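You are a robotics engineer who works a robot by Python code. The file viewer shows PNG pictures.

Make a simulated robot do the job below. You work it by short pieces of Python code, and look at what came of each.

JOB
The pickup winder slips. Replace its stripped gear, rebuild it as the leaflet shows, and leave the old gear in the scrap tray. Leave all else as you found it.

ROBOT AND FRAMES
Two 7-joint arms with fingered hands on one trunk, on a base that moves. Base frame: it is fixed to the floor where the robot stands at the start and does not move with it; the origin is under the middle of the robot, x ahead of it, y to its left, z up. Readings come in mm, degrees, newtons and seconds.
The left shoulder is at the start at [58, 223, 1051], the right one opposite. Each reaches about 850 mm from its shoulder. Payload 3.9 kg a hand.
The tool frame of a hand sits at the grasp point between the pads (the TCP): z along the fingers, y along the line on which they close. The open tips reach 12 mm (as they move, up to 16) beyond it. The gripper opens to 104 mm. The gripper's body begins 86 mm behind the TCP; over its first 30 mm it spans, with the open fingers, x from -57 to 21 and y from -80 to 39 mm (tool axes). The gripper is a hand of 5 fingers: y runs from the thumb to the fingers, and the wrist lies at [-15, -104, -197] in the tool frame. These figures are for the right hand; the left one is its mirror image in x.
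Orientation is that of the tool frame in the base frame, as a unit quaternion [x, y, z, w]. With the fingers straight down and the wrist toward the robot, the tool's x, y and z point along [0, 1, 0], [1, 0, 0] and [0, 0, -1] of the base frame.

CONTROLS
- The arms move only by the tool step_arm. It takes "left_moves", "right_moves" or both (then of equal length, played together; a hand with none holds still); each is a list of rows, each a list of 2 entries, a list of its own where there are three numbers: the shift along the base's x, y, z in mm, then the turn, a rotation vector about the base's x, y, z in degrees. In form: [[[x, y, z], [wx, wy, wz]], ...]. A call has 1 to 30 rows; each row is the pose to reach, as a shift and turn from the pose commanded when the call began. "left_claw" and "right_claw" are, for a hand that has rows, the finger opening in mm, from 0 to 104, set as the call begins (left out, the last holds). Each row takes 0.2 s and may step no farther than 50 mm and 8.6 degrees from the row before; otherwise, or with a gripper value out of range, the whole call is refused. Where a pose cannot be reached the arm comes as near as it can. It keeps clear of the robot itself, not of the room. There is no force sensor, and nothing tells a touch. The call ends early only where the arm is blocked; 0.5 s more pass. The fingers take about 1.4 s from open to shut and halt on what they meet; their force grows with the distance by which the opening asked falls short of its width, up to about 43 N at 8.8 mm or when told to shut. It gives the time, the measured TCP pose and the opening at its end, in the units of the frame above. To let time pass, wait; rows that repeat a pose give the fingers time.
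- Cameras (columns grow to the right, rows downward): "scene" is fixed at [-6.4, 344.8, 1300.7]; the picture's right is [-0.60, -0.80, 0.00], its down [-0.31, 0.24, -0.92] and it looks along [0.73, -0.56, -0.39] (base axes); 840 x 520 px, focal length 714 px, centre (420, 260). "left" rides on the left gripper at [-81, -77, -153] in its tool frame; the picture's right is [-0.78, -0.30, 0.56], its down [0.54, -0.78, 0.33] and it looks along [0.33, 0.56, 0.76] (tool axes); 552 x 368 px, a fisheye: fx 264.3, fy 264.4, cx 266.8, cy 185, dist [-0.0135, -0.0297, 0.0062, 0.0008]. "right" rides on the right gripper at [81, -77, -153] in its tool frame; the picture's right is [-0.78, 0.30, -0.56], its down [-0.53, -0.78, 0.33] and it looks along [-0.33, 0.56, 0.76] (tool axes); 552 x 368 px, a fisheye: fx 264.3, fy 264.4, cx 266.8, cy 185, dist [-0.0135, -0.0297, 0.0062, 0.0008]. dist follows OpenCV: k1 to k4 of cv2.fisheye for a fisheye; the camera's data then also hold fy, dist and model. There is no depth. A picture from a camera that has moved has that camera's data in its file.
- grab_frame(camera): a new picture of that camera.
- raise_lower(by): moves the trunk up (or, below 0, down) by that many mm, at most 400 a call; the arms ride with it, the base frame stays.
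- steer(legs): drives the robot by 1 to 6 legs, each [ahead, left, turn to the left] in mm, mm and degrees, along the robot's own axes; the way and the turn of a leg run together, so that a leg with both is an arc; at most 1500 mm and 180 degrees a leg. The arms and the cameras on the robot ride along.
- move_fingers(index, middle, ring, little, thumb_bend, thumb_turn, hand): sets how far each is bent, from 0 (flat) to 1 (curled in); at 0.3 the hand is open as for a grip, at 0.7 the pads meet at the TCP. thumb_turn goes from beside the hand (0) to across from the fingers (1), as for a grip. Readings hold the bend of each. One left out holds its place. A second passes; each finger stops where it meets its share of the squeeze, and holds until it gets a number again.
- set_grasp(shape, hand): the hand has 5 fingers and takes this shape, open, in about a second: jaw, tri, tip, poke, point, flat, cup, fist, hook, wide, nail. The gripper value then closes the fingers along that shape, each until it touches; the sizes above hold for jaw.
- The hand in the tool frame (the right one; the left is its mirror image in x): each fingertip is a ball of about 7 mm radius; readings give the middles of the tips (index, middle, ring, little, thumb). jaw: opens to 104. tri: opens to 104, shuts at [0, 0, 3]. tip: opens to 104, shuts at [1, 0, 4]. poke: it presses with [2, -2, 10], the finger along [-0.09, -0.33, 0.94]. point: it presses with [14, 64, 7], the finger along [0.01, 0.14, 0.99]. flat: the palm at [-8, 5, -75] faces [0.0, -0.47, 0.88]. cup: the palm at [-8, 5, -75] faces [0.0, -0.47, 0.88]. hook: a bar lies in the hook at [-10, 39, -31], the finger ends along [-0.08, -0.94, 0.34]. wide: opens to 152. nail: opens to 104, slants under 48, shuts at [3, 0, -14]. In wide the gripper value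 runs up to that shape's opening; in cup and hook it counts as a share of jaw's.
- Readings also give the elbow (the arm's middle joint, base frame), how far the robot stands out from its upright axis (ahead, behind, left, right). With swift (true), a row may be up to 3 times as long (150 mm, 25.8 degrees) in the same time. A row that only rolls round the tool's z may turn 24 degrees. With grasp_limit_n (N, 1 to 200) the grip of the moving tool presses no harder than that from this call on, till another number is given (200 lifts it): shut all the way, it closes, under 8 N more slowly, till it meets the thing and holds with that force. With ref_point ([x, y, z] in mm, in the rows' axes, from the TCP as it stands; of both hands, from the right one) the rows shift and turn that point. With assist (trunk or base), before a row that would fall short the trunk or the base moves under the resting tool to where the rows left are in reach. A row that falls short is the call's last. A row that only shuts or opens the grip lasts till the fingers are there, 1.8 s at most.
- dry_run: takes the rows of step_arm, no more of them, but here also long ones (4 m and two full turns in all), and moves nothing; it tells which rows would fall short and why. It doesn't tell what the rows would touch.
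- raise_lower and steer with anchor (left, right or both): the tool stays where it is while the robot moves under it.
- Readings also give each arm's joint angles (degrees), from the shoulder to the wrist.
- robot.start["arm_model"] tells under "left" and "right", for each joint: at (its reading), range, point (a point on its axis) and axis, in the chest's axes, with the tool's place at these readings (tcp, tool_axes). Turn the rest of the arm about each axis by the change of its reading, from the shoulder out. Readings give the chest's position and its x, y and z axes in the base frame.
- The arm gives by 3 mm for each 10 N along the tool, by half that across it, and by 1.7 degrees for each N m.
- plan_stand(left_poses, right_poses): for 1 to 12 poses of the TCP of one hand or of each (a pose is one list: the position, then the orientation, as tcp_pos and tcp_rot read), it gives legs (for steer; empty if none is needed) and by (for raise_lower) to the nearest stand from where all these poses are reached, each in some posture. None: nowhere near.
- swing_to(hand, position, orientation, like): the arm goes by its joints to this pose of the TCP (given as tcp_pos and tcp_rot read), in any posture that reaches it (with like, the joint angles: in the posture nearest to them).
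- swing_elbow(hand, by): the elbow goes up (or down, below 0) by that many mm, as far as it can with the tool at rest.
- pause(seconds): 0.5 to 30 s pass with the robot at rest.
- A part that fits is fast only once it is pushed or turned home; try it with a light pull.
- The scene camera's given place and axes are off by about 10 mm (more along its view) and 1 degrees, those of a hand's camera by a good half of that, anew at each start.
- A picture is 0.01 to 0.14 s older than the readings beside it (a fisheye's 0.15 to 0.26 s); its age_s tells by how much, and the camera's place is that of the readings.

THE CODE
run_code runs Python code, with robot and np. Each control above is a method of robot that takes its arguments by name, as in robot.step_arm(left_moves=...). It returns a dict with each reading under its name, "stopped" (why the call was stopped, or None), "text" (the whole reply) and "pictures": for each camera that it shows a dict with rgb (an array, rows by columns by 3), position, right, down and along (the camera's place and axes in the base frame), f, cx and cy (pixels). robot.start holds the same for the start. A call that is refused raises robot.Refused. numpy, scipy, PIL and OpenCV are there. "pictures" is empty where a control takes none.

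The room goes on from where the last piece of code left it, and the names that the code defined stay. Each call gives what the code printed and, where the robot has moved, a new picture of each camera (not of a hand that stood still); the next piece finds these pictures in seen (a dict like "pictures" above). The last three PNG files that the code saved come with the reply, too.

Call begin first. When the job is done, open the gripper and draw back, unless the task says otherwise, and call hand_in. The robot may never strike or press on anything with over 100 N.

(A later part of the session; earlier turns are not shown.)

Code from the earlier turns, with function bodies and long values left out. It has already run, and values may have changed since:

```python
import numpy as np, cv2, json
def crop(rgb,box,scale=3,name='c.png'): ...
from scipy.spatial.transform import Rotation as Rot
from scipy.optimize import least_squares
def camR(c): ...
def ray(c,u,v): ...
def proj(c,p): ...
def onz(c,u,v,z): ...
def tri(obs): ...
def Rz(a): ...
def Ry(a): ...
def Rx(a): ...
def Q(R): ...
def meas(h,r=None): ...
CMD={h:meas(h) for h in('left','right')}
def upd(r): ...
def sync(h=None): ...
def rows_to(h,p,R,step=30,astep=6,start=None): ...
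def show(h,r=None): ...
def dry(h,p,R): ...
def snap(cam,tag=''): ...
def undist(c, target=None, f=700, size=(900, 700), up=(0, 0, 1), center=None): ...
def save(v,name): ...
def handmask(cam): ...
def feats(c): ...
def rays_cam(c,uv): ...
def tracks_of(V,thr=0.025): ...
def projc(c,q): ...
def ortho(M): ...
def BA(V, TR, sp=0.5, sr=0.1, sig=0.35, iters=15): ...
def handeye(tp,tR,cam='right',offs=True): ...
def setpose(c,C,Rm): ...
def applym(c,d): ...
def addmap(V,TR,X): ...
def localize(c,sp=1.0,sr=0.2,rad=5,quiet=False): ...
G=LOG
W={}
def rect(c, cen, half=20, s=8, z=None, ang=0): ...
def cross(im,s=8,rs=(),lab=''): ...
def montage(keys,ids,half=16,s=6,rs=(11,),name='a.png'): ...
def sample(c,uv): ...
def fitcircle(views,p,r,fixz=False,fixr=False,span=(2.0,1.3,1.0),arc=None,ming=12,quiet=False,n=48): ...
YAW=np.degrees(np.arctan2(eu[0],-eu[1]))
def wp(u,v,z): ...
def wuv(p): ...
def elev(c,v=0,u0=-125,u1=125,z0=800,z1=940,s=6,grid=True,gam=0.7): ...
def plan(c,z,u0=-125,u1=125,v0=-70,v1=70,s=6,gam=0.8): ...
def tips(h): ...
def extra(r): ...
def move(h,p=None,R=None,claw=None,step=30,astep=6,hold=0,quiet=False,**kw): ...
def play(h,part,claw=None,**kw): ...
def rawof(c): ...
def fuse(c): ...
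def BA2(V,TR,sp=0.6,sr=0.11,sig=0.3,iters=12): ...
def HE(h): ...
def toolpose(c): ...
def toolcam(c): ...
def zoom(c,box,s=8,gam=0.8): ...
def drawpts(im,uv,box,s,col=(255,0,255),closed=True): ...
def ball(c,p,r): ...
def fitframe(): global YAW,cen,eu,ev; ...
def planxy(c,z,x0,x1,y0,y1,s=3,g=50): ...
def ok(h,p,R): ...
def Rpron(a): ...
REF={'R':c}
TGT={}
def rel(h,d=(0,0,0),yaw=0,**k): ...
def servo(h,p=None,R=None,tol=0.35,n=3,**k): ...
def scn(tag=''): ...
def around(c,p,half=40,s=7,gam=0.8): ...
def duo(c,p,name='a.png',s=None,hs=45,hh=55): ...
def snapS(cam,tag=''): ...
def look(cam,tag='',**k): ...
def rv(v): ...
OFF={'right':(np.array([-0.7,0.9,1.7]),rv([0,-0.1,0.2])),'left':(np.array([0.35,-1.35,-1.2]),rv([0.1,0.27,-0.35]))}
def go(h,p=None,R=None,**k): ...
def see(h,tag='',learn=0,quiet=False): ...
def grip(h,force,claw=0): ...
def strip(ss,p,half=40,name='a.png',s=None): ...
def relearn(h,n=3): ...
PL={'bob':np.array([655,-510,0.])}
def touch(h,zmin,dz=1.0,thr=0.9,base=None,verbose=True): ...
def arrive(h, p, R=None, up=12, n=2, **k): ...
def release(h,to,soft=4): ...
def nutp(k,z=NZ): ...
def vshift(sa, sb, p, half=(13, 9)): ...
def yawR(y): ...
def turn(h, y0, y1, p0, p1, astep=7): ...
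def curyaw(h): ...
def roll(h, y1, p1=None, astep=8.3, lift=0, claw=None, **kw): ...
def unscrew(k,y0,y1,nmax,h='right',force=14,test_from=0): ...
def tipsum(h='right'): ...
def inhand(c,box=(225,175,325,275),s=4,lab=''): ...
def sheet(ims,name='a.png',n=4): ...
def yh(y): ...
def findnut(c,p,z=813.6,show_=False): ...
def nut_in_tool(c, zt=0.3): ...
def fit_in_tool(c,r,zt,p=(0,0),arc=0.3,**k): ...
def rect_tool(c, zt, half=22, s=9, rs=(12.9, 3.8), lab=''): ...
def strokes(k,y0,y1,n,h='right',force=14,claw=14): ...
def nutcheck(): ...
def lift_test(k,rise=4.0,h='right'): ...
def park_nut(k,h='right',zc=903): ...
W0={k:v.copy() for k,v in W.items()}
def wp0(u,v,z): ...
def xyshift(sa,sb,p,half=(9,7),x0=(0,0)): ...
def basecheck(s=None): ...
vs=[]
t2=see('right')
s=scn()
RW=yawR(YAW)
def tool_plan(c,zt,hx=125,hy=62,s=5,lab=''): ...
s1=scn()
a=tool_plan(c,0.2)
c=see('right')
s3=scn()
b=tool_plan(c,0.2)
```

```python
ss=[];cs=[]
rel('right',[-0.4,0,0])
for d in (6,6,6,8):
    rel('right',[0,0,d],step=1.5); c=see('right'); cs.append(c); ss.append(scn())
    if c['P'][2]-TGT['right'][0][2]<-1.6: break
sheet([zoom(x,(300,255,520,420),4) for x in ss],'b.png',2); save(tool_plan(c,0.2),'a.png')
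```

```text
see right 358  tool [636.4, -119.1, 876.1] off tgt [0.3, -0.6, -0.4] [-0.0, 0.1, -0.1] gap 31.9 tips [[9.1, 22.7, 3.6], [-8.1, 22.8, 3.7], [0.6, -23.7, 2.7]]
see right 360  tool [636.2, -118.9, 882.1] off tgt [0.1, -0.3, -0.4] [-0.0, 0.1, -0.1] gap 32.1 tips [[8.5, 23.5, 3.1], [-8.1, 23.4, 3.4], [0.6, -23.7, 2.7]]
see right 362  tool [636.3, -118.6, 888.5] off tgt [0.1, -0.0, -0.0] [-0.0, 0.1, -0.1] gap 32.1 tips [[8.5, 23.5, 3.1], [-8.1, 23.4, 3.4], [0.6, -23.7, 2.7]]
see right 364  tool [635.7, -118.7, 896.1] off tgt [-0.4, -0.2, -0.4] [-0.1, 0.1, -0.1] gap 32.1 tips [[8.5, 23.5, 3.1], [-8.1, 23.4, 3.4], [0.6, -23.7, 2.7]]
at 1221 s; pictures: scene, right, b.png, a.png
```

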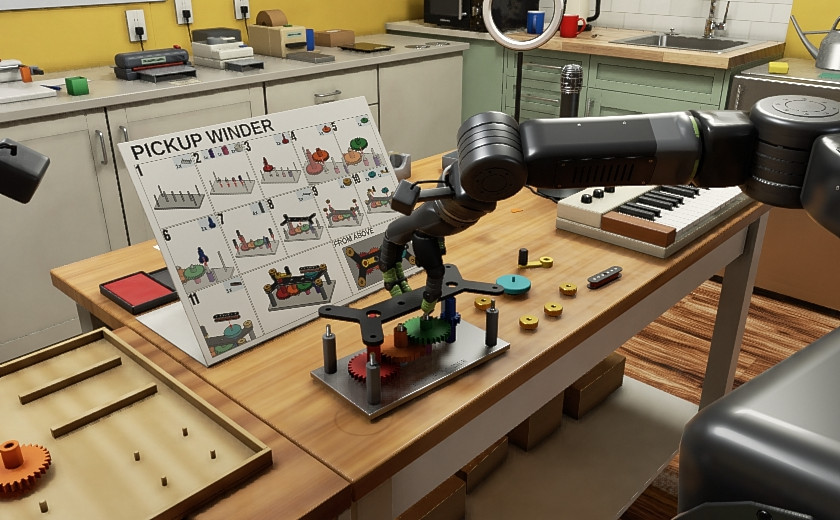

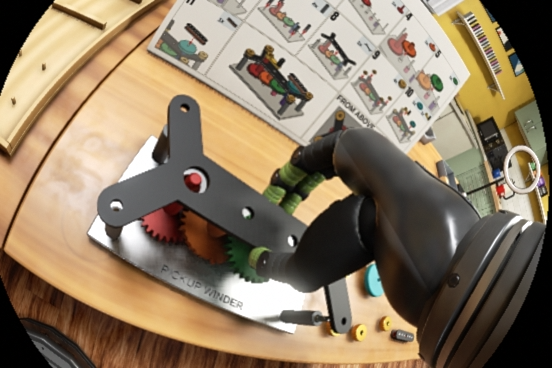

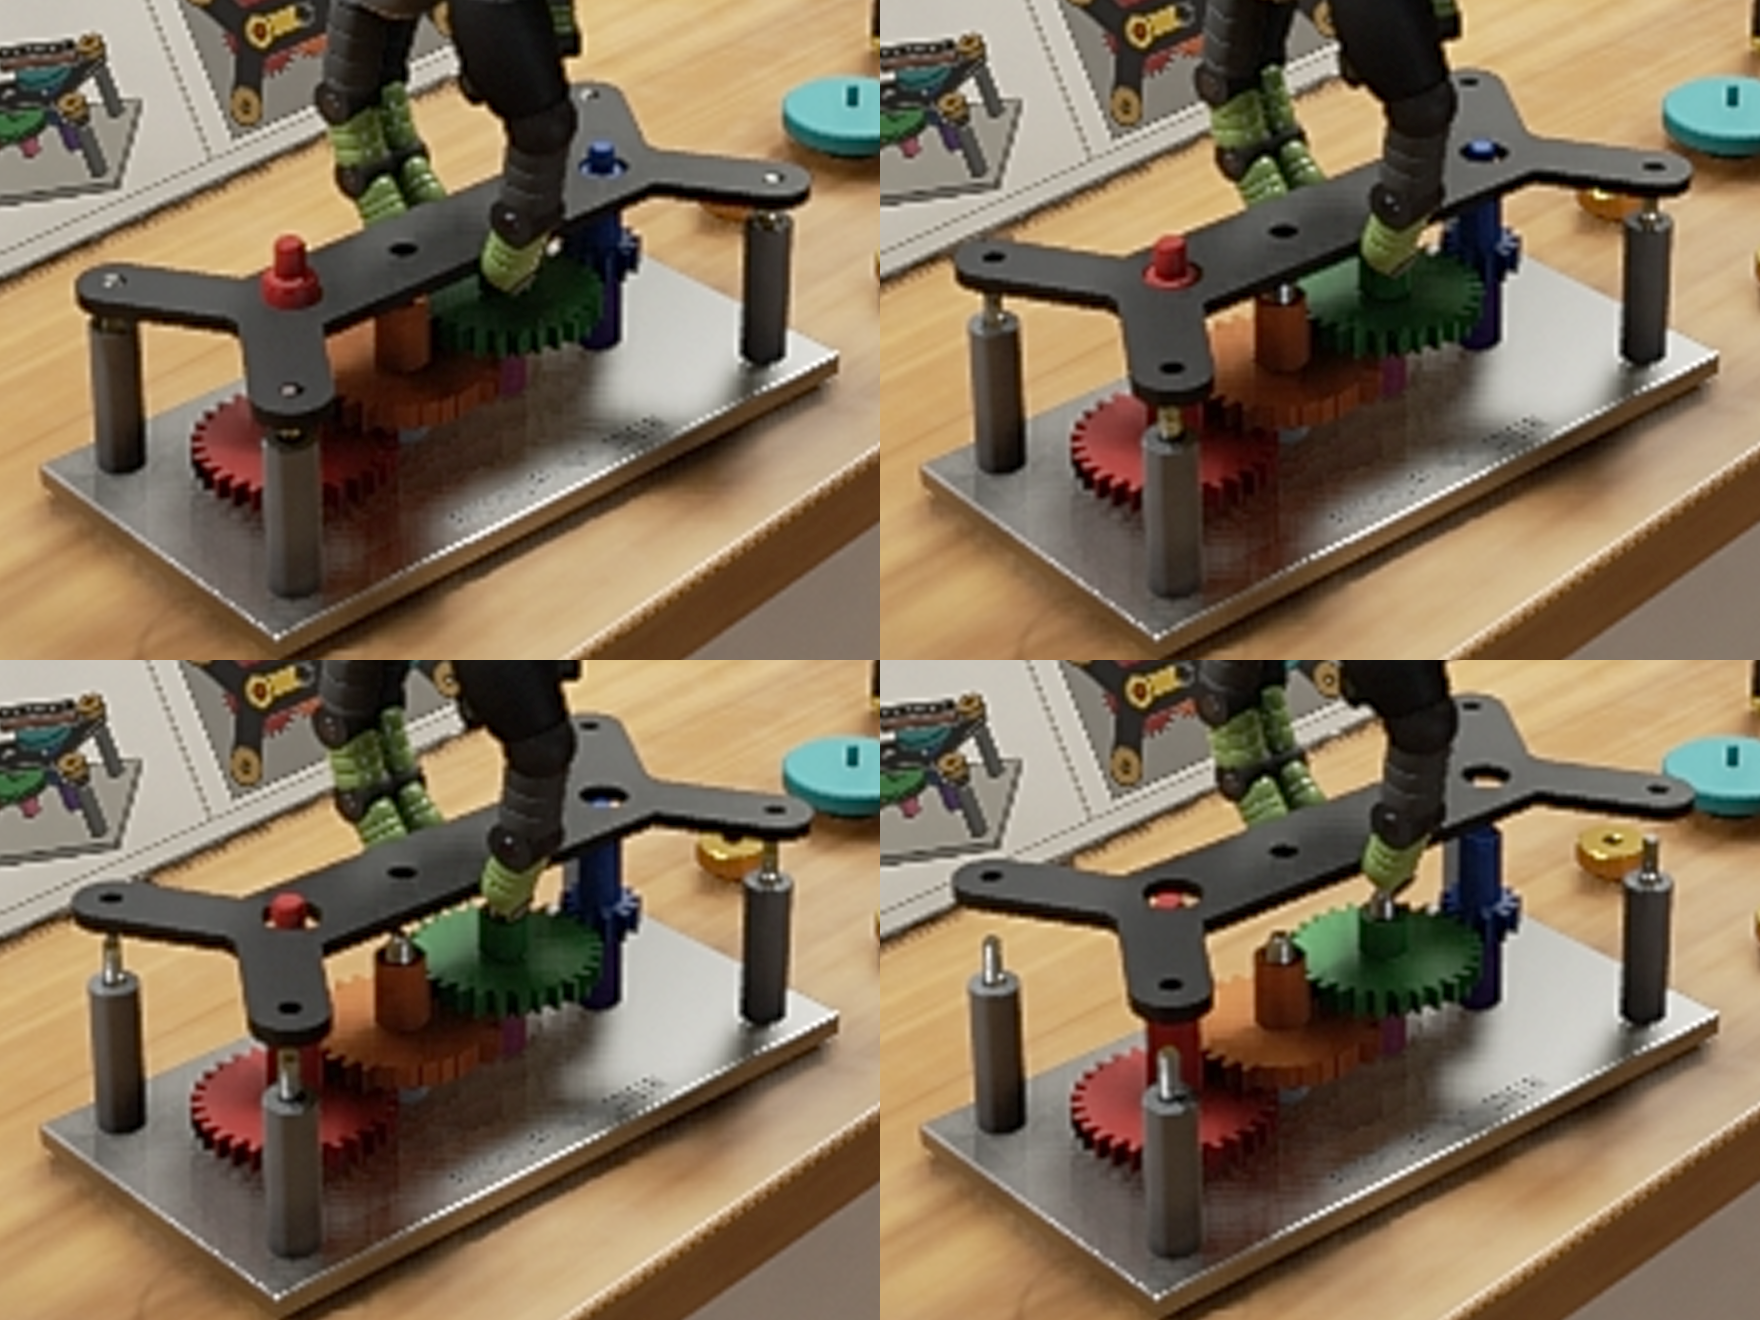

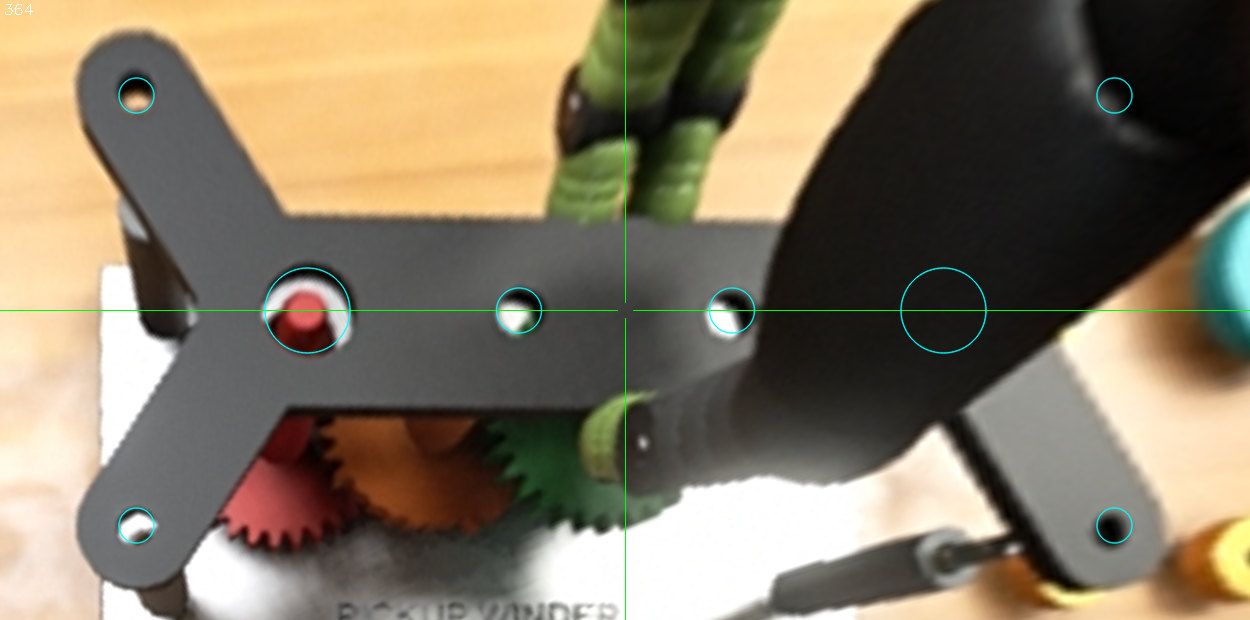

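```python
PL['bridge']=np.array([607.3,169.5,0.])
rel('right',[0,0,8],step=2); rel('right',[0,0,21],step=7)
print(ok('right',PL['bridge']+[0,0,826],yawR(55.2)))
go('right',PL['bridge']+[0,0,925],yawR(55.2),step=15,astep=3)
go('right',PL['bridge']+[0,0,838],step=12); c=see('right',learn=0.6)
go('right',PL['bridge']+[0,0,830],step=3); c=see('right'); s=scn()
save(tool_plan(c,0.2),'a.png'); save(zoom(s,(60,370,340,520),5),'b.png')
```

```text
every row is in reach
see right 366  tool [607.1, 168.4, 839.2] off tgt [-0.2, -1.1, 1.2] [0.1, -0.0, 0.1] gap 27.0 tips [[9.3, 20.0, 4.6], [-9.1, 21.5, 3.8], [0.3, -21.1, 2.4]]
right tcp [608.1 170.6 837.6] err [-0.8  2.1  9.5] rot err [-0.  -0.1  0.1] gap 28.9 J [ 94  -7 -89  48  85 -51   0]
Traceback (most recent call last):
  File "code65", line 7, in <module>
    go('right',PL['bridge']+[0,0,830],step=3); c=see('right'); s=scn()
    ~~^^^^^^^^^^^^^^^^^^^^^^^^^^^^^^^^^^^^^^^
  File "code25", line 7, in go
    return move(h,p-OFF[h][0],R@OFF[h][1].T,**k)
  File "code15", line 10, in move
    r=play(h,rows[:30],claw,**kw)
  File "code15", line 23, in play
    show(h); sync(h); raise RuntimeError('stopped or short')
                      ^^^^^^^^^^^^^^^^^^^^^^^^^^^^^^^^^^^^^^
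RuntimeError: stopped or short
at 1231 s; pictures: scene, right
```

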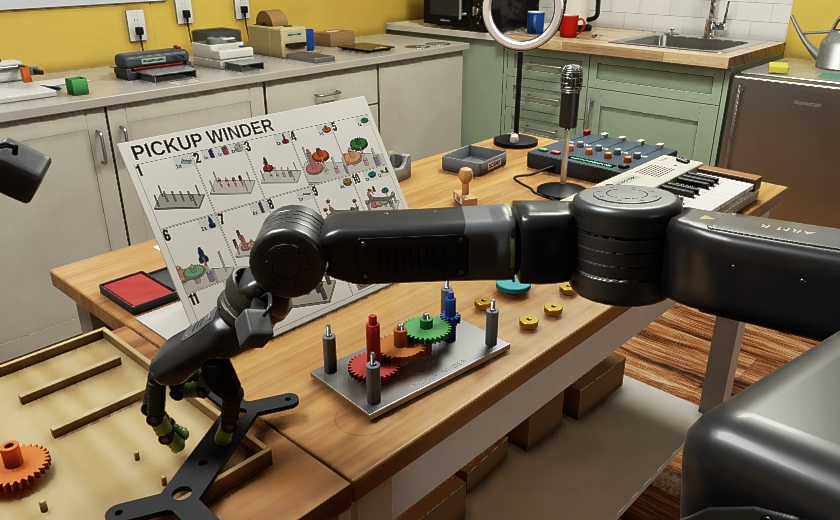

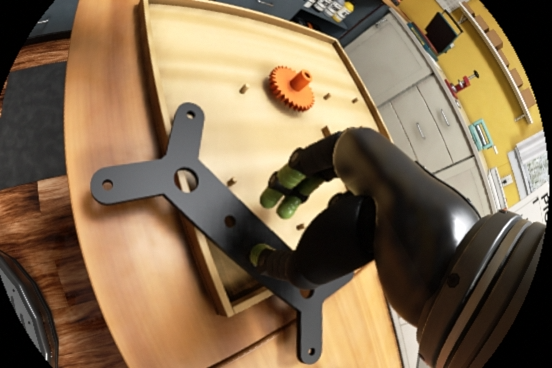

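```python
move('right',CMD['right'][0]+[0,0,30],step=8); TGT['right']=(CMD['right'][0]+OFF['right'][0],CMD['right'][1]@OFF['right'][1])
relearn('right'); c=see('right'); s=scn()
save(np.vstack([tool_plan(G[366],13.5,hx=140,hy=85,s=4),planxy(c,825.5,520,700,40,320,4,20)[:720,:1120]]),'a.png'); save(zoom(s,(60,370,340,520),5),'b.png')
```

```text
right tcp [608.3 169.5 857.9] err [ 0.2 -1.1 -9.7] rot err [ 0.   0.1 -0.1] gap 27.3 J [ 95  -6 -87  50  85 -53   1]
Traceback (most recent call last):
  File "code66", line 2, in <module>
    move('right',CMD['right'][0]+[0,0,30],step=8); TGT['right']=(CMD['right'][0]+OFF['right'][0],CMD['right'][1]@OFF['right'][1])
    ~~~~^^^^^^^^^^^^^^^^^^^^^^^^^^^^^^^^^^^^^^^^^
  File "code15", line 10, in move
    r=play(h,rows[:30],claw,**kw)
  File "code15", line 23, in play
    show(h); sync(h); raise RuntimeError('stopped or short')
                      ^^^^^^^^^^^^^^^^^^^^^^^^^^^^^^^^^^^^^^
RuntimeError: stopped or short
at 1232 s; pictures: scene, right
```

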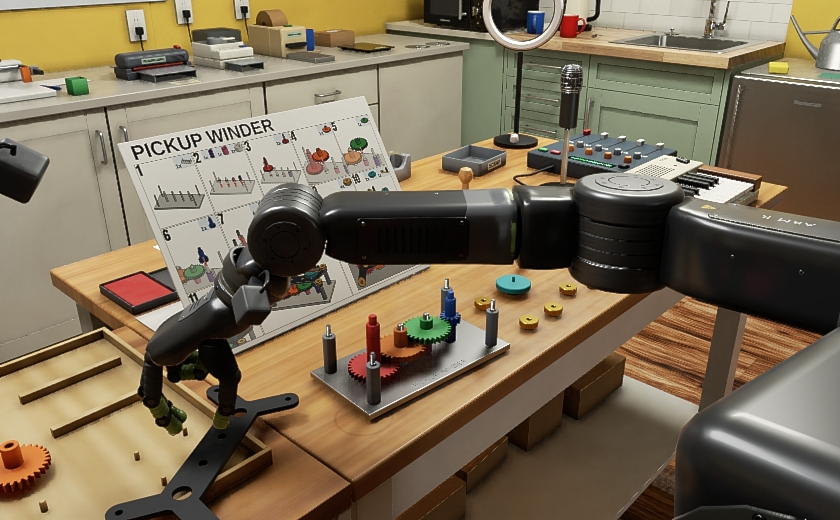

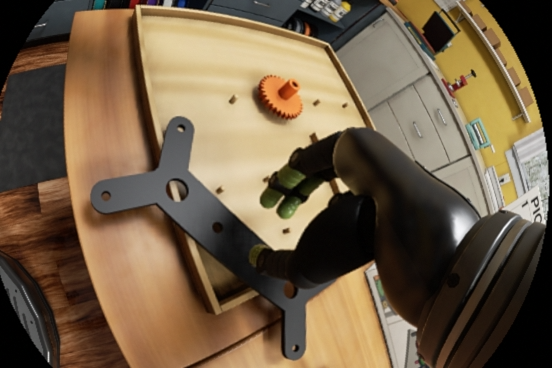

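```python
def play(h,part,claw=None,**kw):
    a={h+'_moves':part}
    if claw is not None: a[h+'_claw']=claw
    r=upd(robot.step_arm(**a,**kw))
    CMD[h]=(CMD[h][0]+np.array(part[-1][0]),Rot.from_rotvec(np.radians(part[-1][1])).as_matrix()@CMD[h][1])
    ex=extra(r)
    if ex.strip(): print('NOTE:',ex)
    p,R=meas(h); bad=np.linalg.norm(p-CMD[h][0]-OFF[h][0])>9 or np.degrees(Rot.from_matrix(R@CMD[h][1].T).magnitude())>3.5
    if r.get('stopped') or 'short' in ex:
        show(h); sync(h); OFF[h]=(np.zeros(3),np.eye(3)); TGT[h]=CMD[h]; raise RuntimeError('stopped or short')
    if bad: show(h); raise RuntimeError('large deviation')
    return r
OFF['right']=(np.zeros(3),np.eye(3)); TGT['right']=CMD['right']
rel('right',[0,0,20]); relearn('right'); c=see('right'); s=scn()
save(np.vstack([tool_plan(G[366],13.5,hx=140,hy=85,s=4),planxy(c,825.5,500,700,30,310,4,20)[:800,:1120]]),'a.png'); save(zoom(s,(60,370,340,520),5),'b.png')
```

```text
OFF [-0.89, 0.65, 0.24] [0.05, -0.0, 0.04]
see right 370  tool [609.0, 170.0, 874.7] off tgt [0.7, 0.5, -0.2] [-0.1, 0.0, -0.0] gap 27.3 tips [[9.3, 20.0, 4.6], [-9.1, 21.5, 3.8], [0.2, -21.2, 3.4]]
at 1238 s; pictures: scene, right, a.png, b.png
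```

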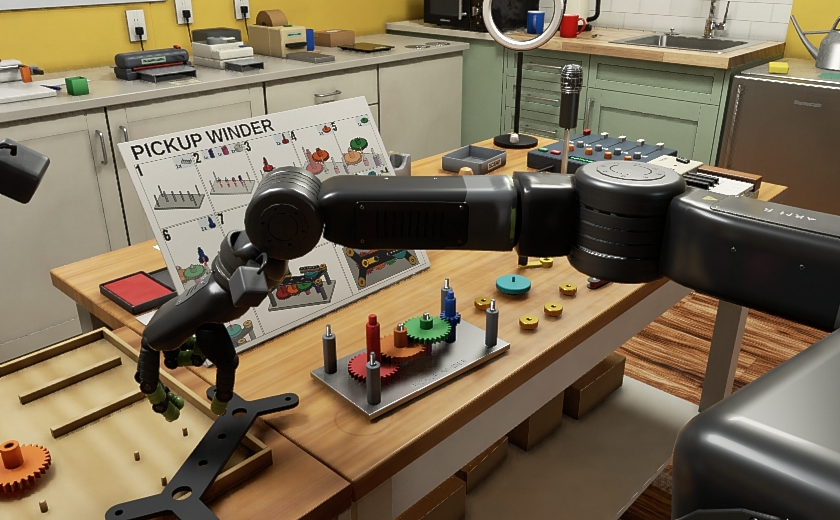

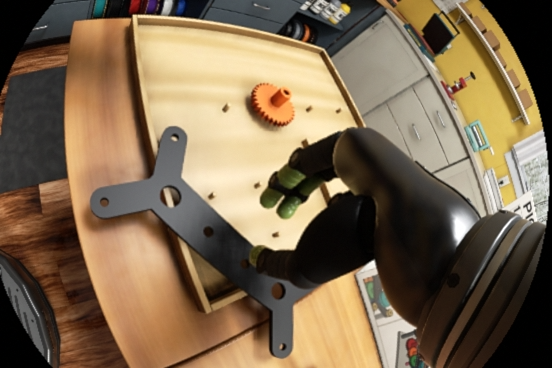

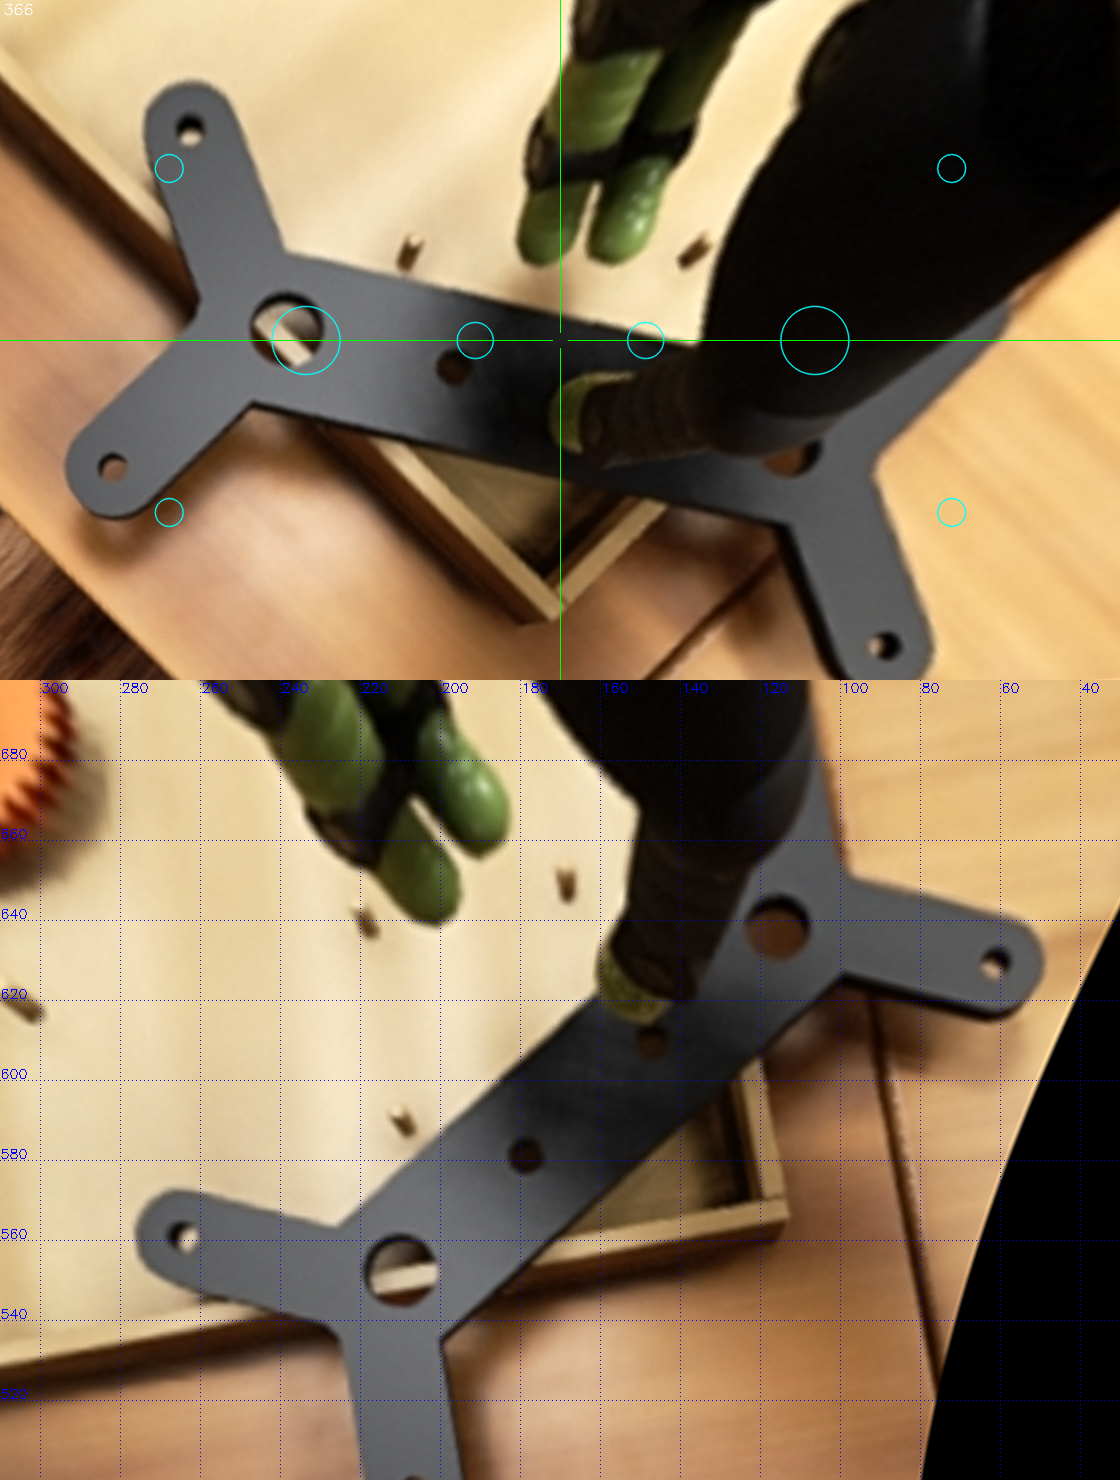

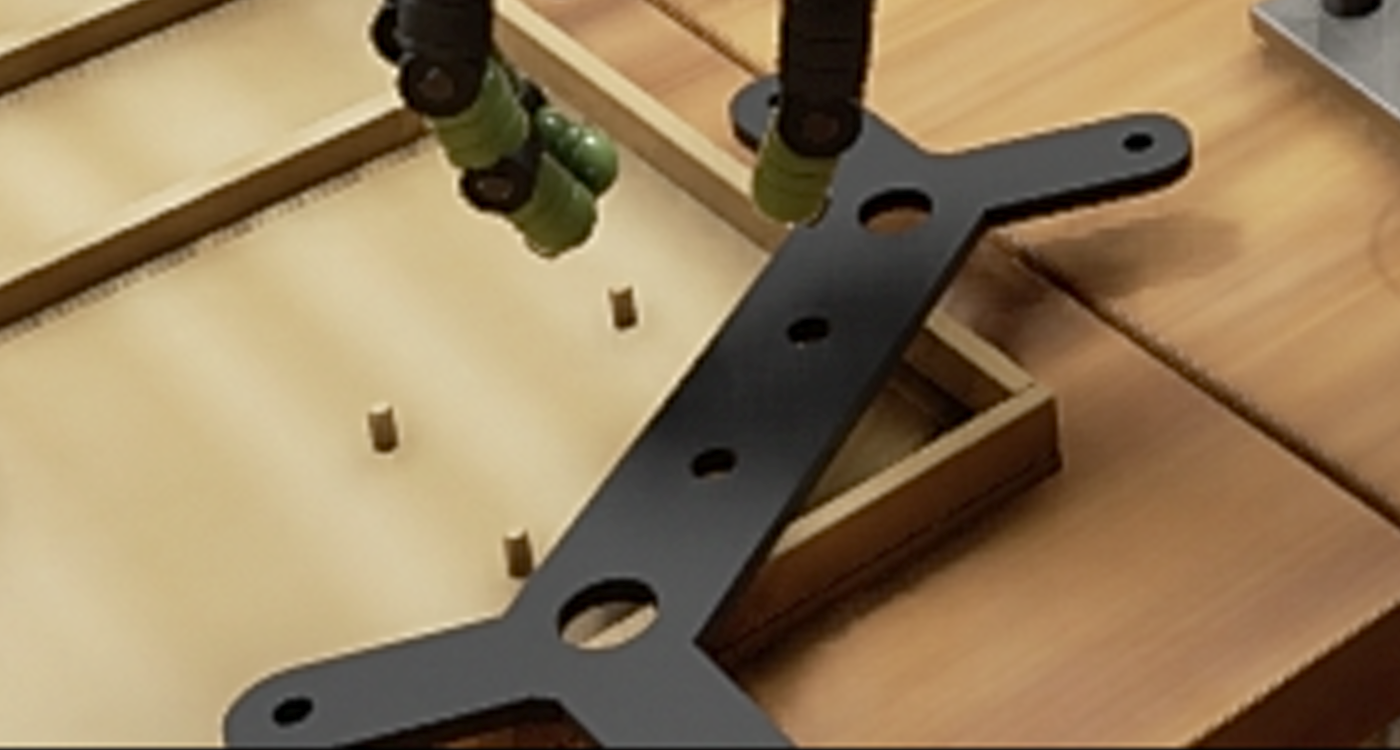

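```python
go('right',[608,170,945]); GV=[]
for p,y in ((wp(20,40,935),YAW),(wp(80,50,935),YAW),(wp(60,20,925),-20),(wp(120,60,925),YAW),(wp(60,-20,925),30)):
    go('right',p,yawR(y)); GV.append(see('right',quiet=True)); print(GV[-1]['id'],wuv(GV[-1]['position']))
s=scn(); REF['open']=s; basecheck(s)
save(np.vstack([plan(GV[1],838,u0=-105,u1=90,v0=-40,v1=40,s=8),plan(GV[3],848.3,u0=-105,u1=90,v0=-40,v1=40,s=8)]),'a.png')
```

```text
372 [ -61.8  -42.5 1086.8]
373 [  -2.5  -32.4 1087.7]
374 [ -49.7  -20.4 1076.9]
375 [  39.4  -22.5 1078.2]
376 [  19.8 -129.4 1077.6]
base shift [([0.64, 0.67], 0.44), ([0.08, 0.15], 0.26), ([0.62, 0.17], 0.13)]
at 1250 s; pictures: scene, right, a.png
```

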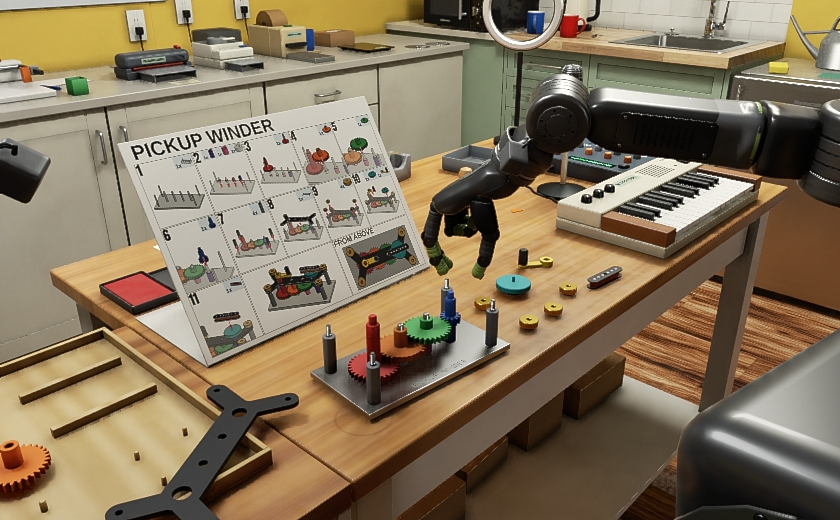

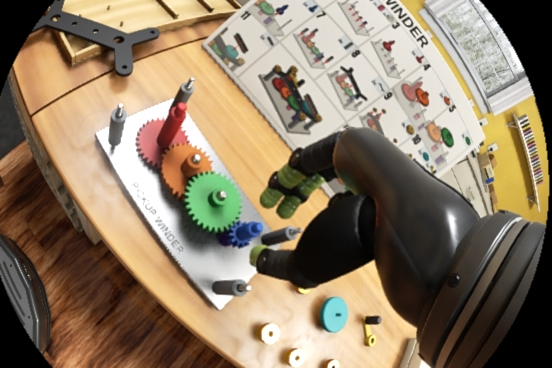

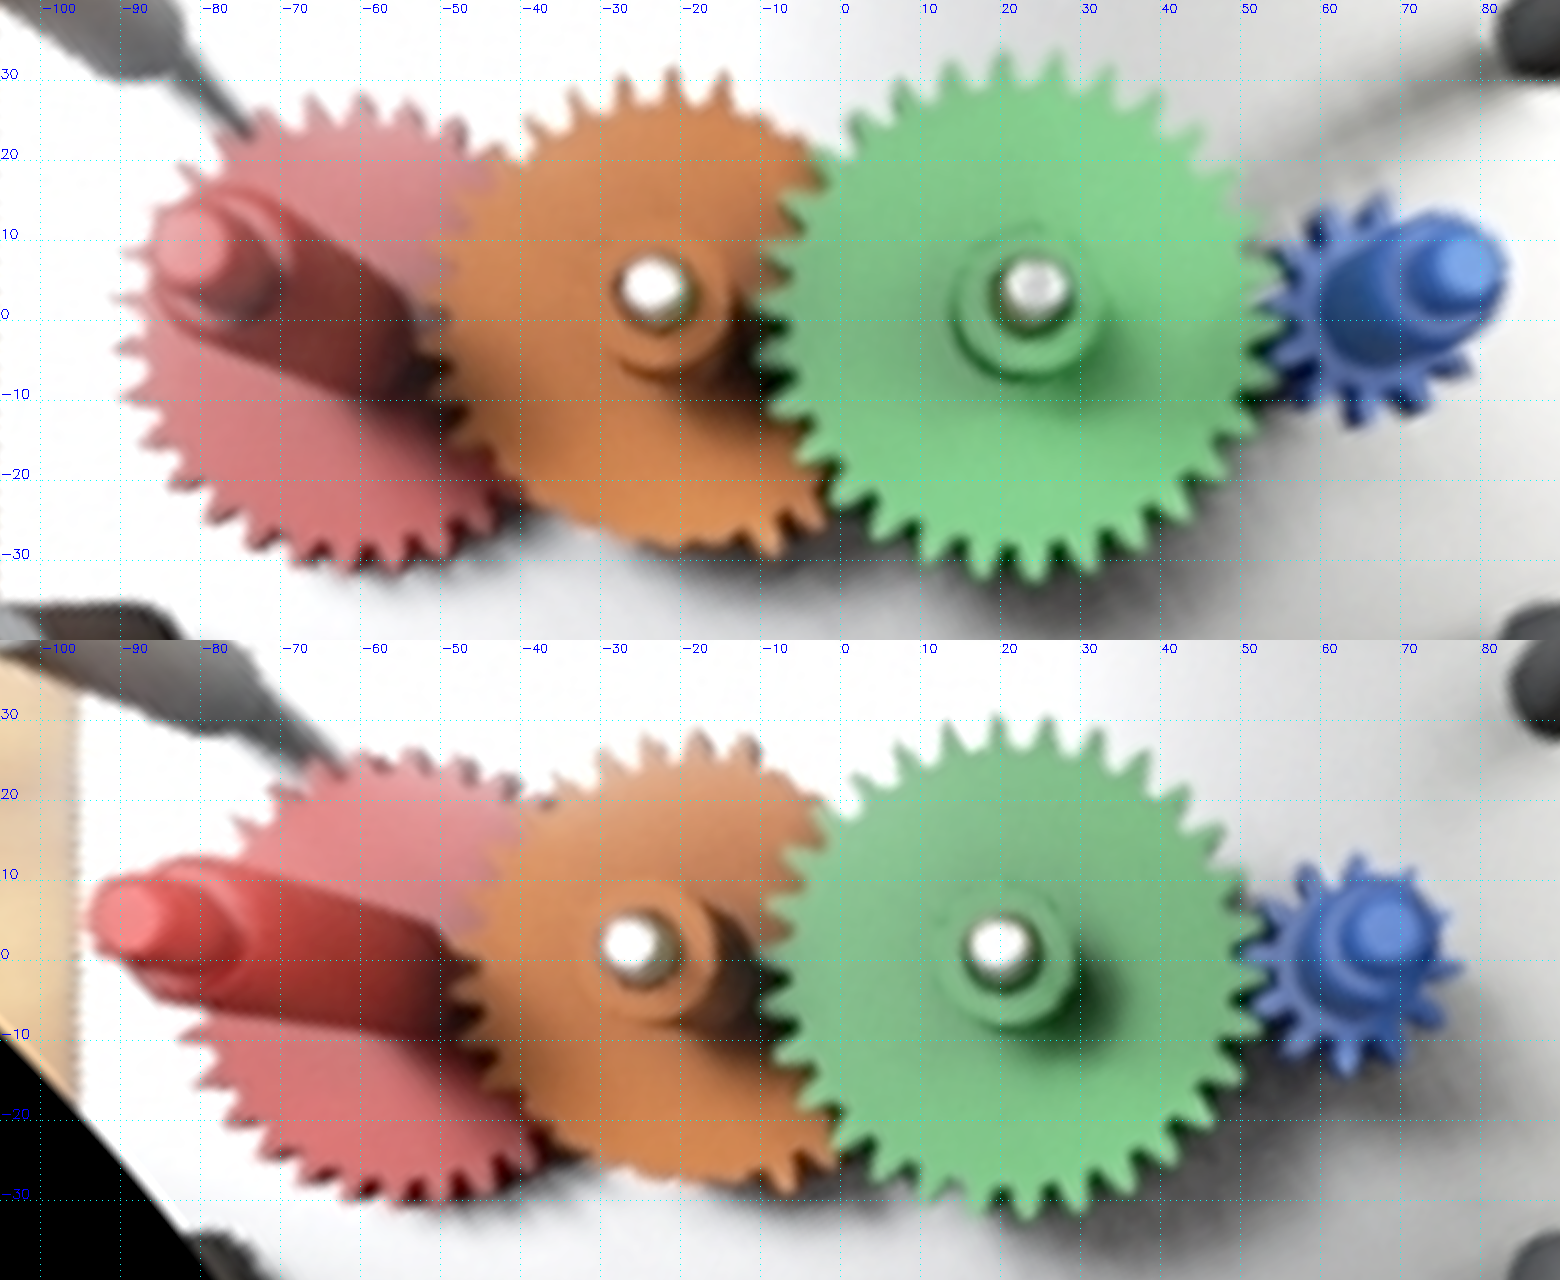

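```python
COL={'green':lambda I:(I[:,1]-np.maximum(I[:,0],I[:,2]))/(I.max(1)+25),'orange':lambda I:np.minimum(I[:,0]-I[:,1],(I[:,1]-I[:,2])*1.5)/(I.max(1)+25),
     'red':lambda I:(I[:,0]-I[:,1]-1.5*abs(I[:,1]-I[:,2]))/(I.max(1)+25),'blue':lambda I:(I[:,2]-I[:,0])/(I.max(1)+25)}
def gearfit(c,p,N,col,arcs=((0,360),),fitxy=True,mod=2.0):
    # tooth phase (world azimuth of a tooth's middle, mod 360/N) and centre, on the plane z=p[2]
    rp=N*mod/2; th=np.concatenate([np.arange(a,b,0.5) for a,b in arcs]); rr=np.arange(rp-4.5,rp+4,0.4)
    T,Rr_=np.meshgrid(np.radians(th),rr); Pp=np.c_[p[0]+(Rr_*np.cos(T)).ravel(),p[1]+(Rr_*np.sin(T)).ravel(),np.full(T.size,p[2])]
    I=sample(c,proj(c,Pp)).clip(0,255); b=I.max(1)
    inner=I[(Rr_.ravel()<rp-3.6)]; ref=np.median(COL[col](inner)); y=np.clip(COL[col](I)/ref,0,1)*np.clip(b/(0.7*np.median(inner.max(1))),0,1)
    def model(x):
        dx=Pp[:,0]-x[0];dy=Pp[:,1]-x[1]; r=np.hypot(dx,dy); a=np.arctan2(dy,dx)-np.radians(x[2])
        ph=np.abs((a*N/(2*np.pi)+0.5)%1-0.5)*np.pi*mod   # mm from the tooth's middle
        d=np.maximum(r-(rp+mod),np.minimum(r-(rp-1.25*mod),(ph-(np.pi*mod/4-0.2-(r-rp)*0.364))*0.94))
        return 1/(1+np.exp(np.clip(d/0.35,-30,30)))
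    ph=min(np.arange(0,360/N,360/N/24),key=lambda a:np.sum((model([p[0],p[1],a])-y)**2))
    if fitxy: x=least_squares(lambda x:model(x)-y,[p[0],p[1],ph],loss='soft_l1',f_scale=0.3).x
    else: x=np.r_[p[:2],least_squares(lambda a:model([p[0],p[1],a[0]])-y,[ph],loss='soft_l1',f_scale=0.3).x]
    return np.array([x[0],x[1],x[2]%(360/N)])
AX={}
for k,u,z,r in (('orange',-21.3,866.8,3.2),('green',21.3,866.8,3.2),('red',-63.6,894.5,3.3),('blue',63.6,884,3.0)):
    x=fitcircle(GV,wp(u,0,z),r,span=(1.5,1.0,0.8)); AX[k]=x[:3]; print(k,wuv(x[:3]))
ZW={'red':827.3,'orange':838.0,'green':848.3,'blue':848.8}; UU={'red':-63.5,'orange':-21.2,'green':21.2,'blue':63.5}
for k,N,arcs in (('red',30,((-20,30),(130,230))),('orange',30,((-20,60),)),('green',30,((-60,60),(120,240))),('blue',12,((-150,60),))):
    print(k,[ (lambda x:(np.round(wuv(np.r_[x[:2],0])[:2],1).tolist(),round(x[2],1)))(gearfit(c,wp(UU[k],0,ZW[k]),N,k,arcs,fitxy=k in('green','red'))) for c in GV])
```

```text
circle [634.81, -97.5, 866.85, 2.79] n 240 mad 0.19
orange [-21.1   0.2 866.8]
circle [638.57, -139.85, 866.4, 2.83] n 238 mad 0.19
green [ 21.4   0.1 866.4]
circle [630.58, -55.15, 894.47, 3.52] n 208 mad 0.11
red [-63.7  -0.2 894.5]
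circle [641.98, -182.34, 883.76, 3.25] n 203 mad 0.19
blue [ 64.   -0.3 883.8]
red [([-63.6, -0.6], np.float64(3.6)), ([-63.1, -0.8], np.float64(3.2)), ([-63.8, -0.8], np.float64(3.5)), ([-63.0, -0.7], np.float64(2.8)), ([-63.2, -0.1], np.float64(3.7))]
orange [([-21.2, -0.0], np.float64(5.7)), ([-21.2, -0.0], np.float64(4.4)), ([-21.2, -0.0], np.float64(5.7)), ([-21.2, -0.0], np.float64(3.7)), ([-21.2, -0.0], np.float64(4.2))]
green [([20.4, -1.1], np.float64(8.7)), ([21.2, -1.1], np.float64(8.7)), ([20.3, -1.0], np.float64(8.8)), ([21.5, -1.3], np.float64(8.7)), ([21.7, -1.4], np.float64(8.7))]
blue [([63.5, -0.0], np.float64(28.2)), ([63.5, -0.0], np.float64(2.4)), ([63.5, -0.0], np.float64(7.1)), ([63.5, -0.0], np.float64(1.4)), ([63.5, -0.0], np.float64(1.8))]
at 1250 s; pictures: none, as the robot has not moved
```

```python
go('right',[560,-60,1040],yawR(54),claw=80); c=see('right'); s=scn()
def toolside(s,c,x=None,y=None,s_=5):
    A,Z=np.meshgrid(np.arange(-80,80,1/s_),np.arange(-110,20,1/s_))
    loc=np.c_[np.full(A.size,x),-A.ravel(),Z.ravel()] if x is not None else np.c_[A.ravel(),np.full(A.size,y),Z.ravel()]
    mm=proj(s,c['P']+loc@c['R'].T).reshape(*A.shape,2).astype(np.float32)
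    im=cv2.remap(np.asarray(s['rgb']).astype(np.uint8),mm[...,0],mm[...,1],cv2.INTER_CUBIC); im=(255*(im/255.)**0.55).astype(np.uint8)
    for z in range(-100,20,10): yy=int((z+110)*s_); im[yy,::5]=(0,255,255); cv2.putText(im,str(z),(0,yy-2),0,0.45,(0,0,255),1)
    for a in range(-70,80,10): xx=int((a+80)*s_); im[::5,xx]=(0,255,255); cv2.putText(im,str(-a if x is not None else a),(xx+1,12),0,0.4,(0,0,255),1)
    return im
a=toolside(s,c,x=-27); print(c['tips'].tolist())
go('right',[560,-60,1040],yawR(-36)); c=see('right'); s=scn(); b=toolside(s,c,y=5)
save(np.hstack([a,b]),'a.png')
```

```text
see right 378  tool [559.0, -60.5, 1041.4] off tgt [-1.0, -0.5, 1.4] [-0.0, 0.1, -0.3] gap 82.0 tips [[8.7, 47.2, 4.5], [-9.0, 46.9, 3.9], [-0.2, -48.8, 3.0]]
[[8.7, 47.2, 4.5], [-9.0, 46.9, 3.9], [-24.6, -6.2, -56.0], [-35.8, -8.9, -62.2], [-0.2, -48.8, 3.0]]
see right 380  tool [560.3, -60.2, 1041.0] off tgt [0.3, -0.2, 1.0] [0.0, -0.1, -0.1] gap 82.0 tips [[8.7, 47.2, 4.5], [-9.0, 46.9, 3.9], [-0.2, -48.8, 3.0]]
at 1256 s; pictures: scene, right, a.png
```

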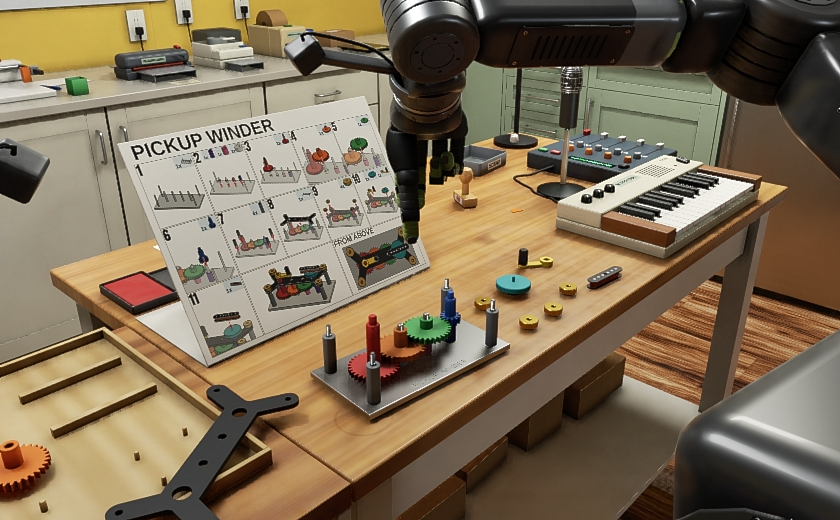

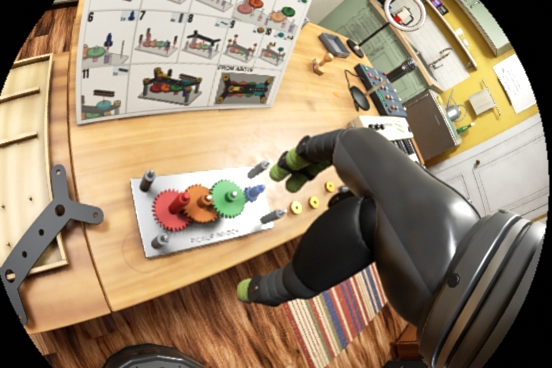

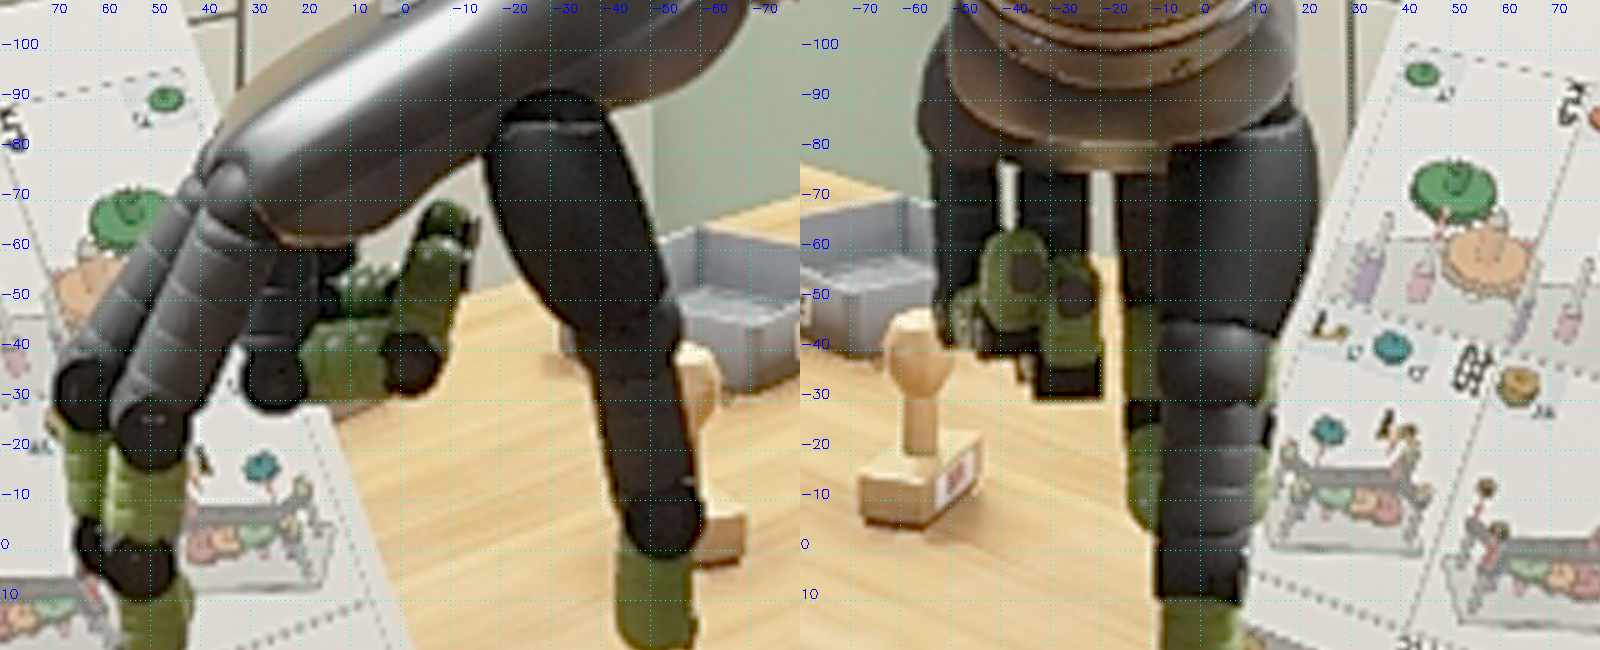

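```python
go('right',[560,-430,1000],RW,claw=60)
upd(robot.set_grasp(shape='tri',hand='left'))
go('left',[560,200,1000],RW,claw=80); go('left',[620,-60,960],RW)
AX['orange']=wp(-21.2,0.1,866.6); AX['green']=wp(21.3,0.1,866.6)
def axp(k,z): return np.r_[AX[k][:2],z]
go('left',axp('green',910)); relearn('left'); c=see('left'); print(c['tips'].tolist())
print(gearfit(c,axp('green',848.3),30,'green',((-60,60),(120,240))), AX['green'])
x=fitcircle([c],AX['green'],3.0,fixz=True,span=(1.5,1.0,0.8)); x=fitcircle([c],AX['orange'],3.0,fixz=True,span=(1.5,1.0,0.8)); print(AX['orange'])
duo(c,axp('green',860),hs=70,hh=75)
```

```text
OFF [1.12, -0.59, -1.35] [0.13, 0.35, -0.4]
see left 385  tool [638.4, -140.3, 907.4] off tgt [-0.2, -0.6, 0.4] [0.1, 0.0, 0.0] gap 78.4 tips [[-8.3, 47.0, 3.6], [9.1, 46.9, 3.7], [-0.5, -48.0, 3.2]]
[[-8.3, 47.0, 3.6], [9.1, 46.9, 3.7], [25.1, -7.0, -55.3], [35.8, -8.5, -62.0], [-0.5, -48.0, 3.2]]
[ 637.1 -140.8    8.6] [ 638.5 -139.7  866.6]
circle [638.38, -139.77, 866.6, 2.65] n 48 mad 0.19
circle [634.57, -97.11, 866.6, 2.55] n 42 mad 0.12
[634.7 -97.4 866.6]
at 1270 s; pictures: scene, right, left, a.png
```

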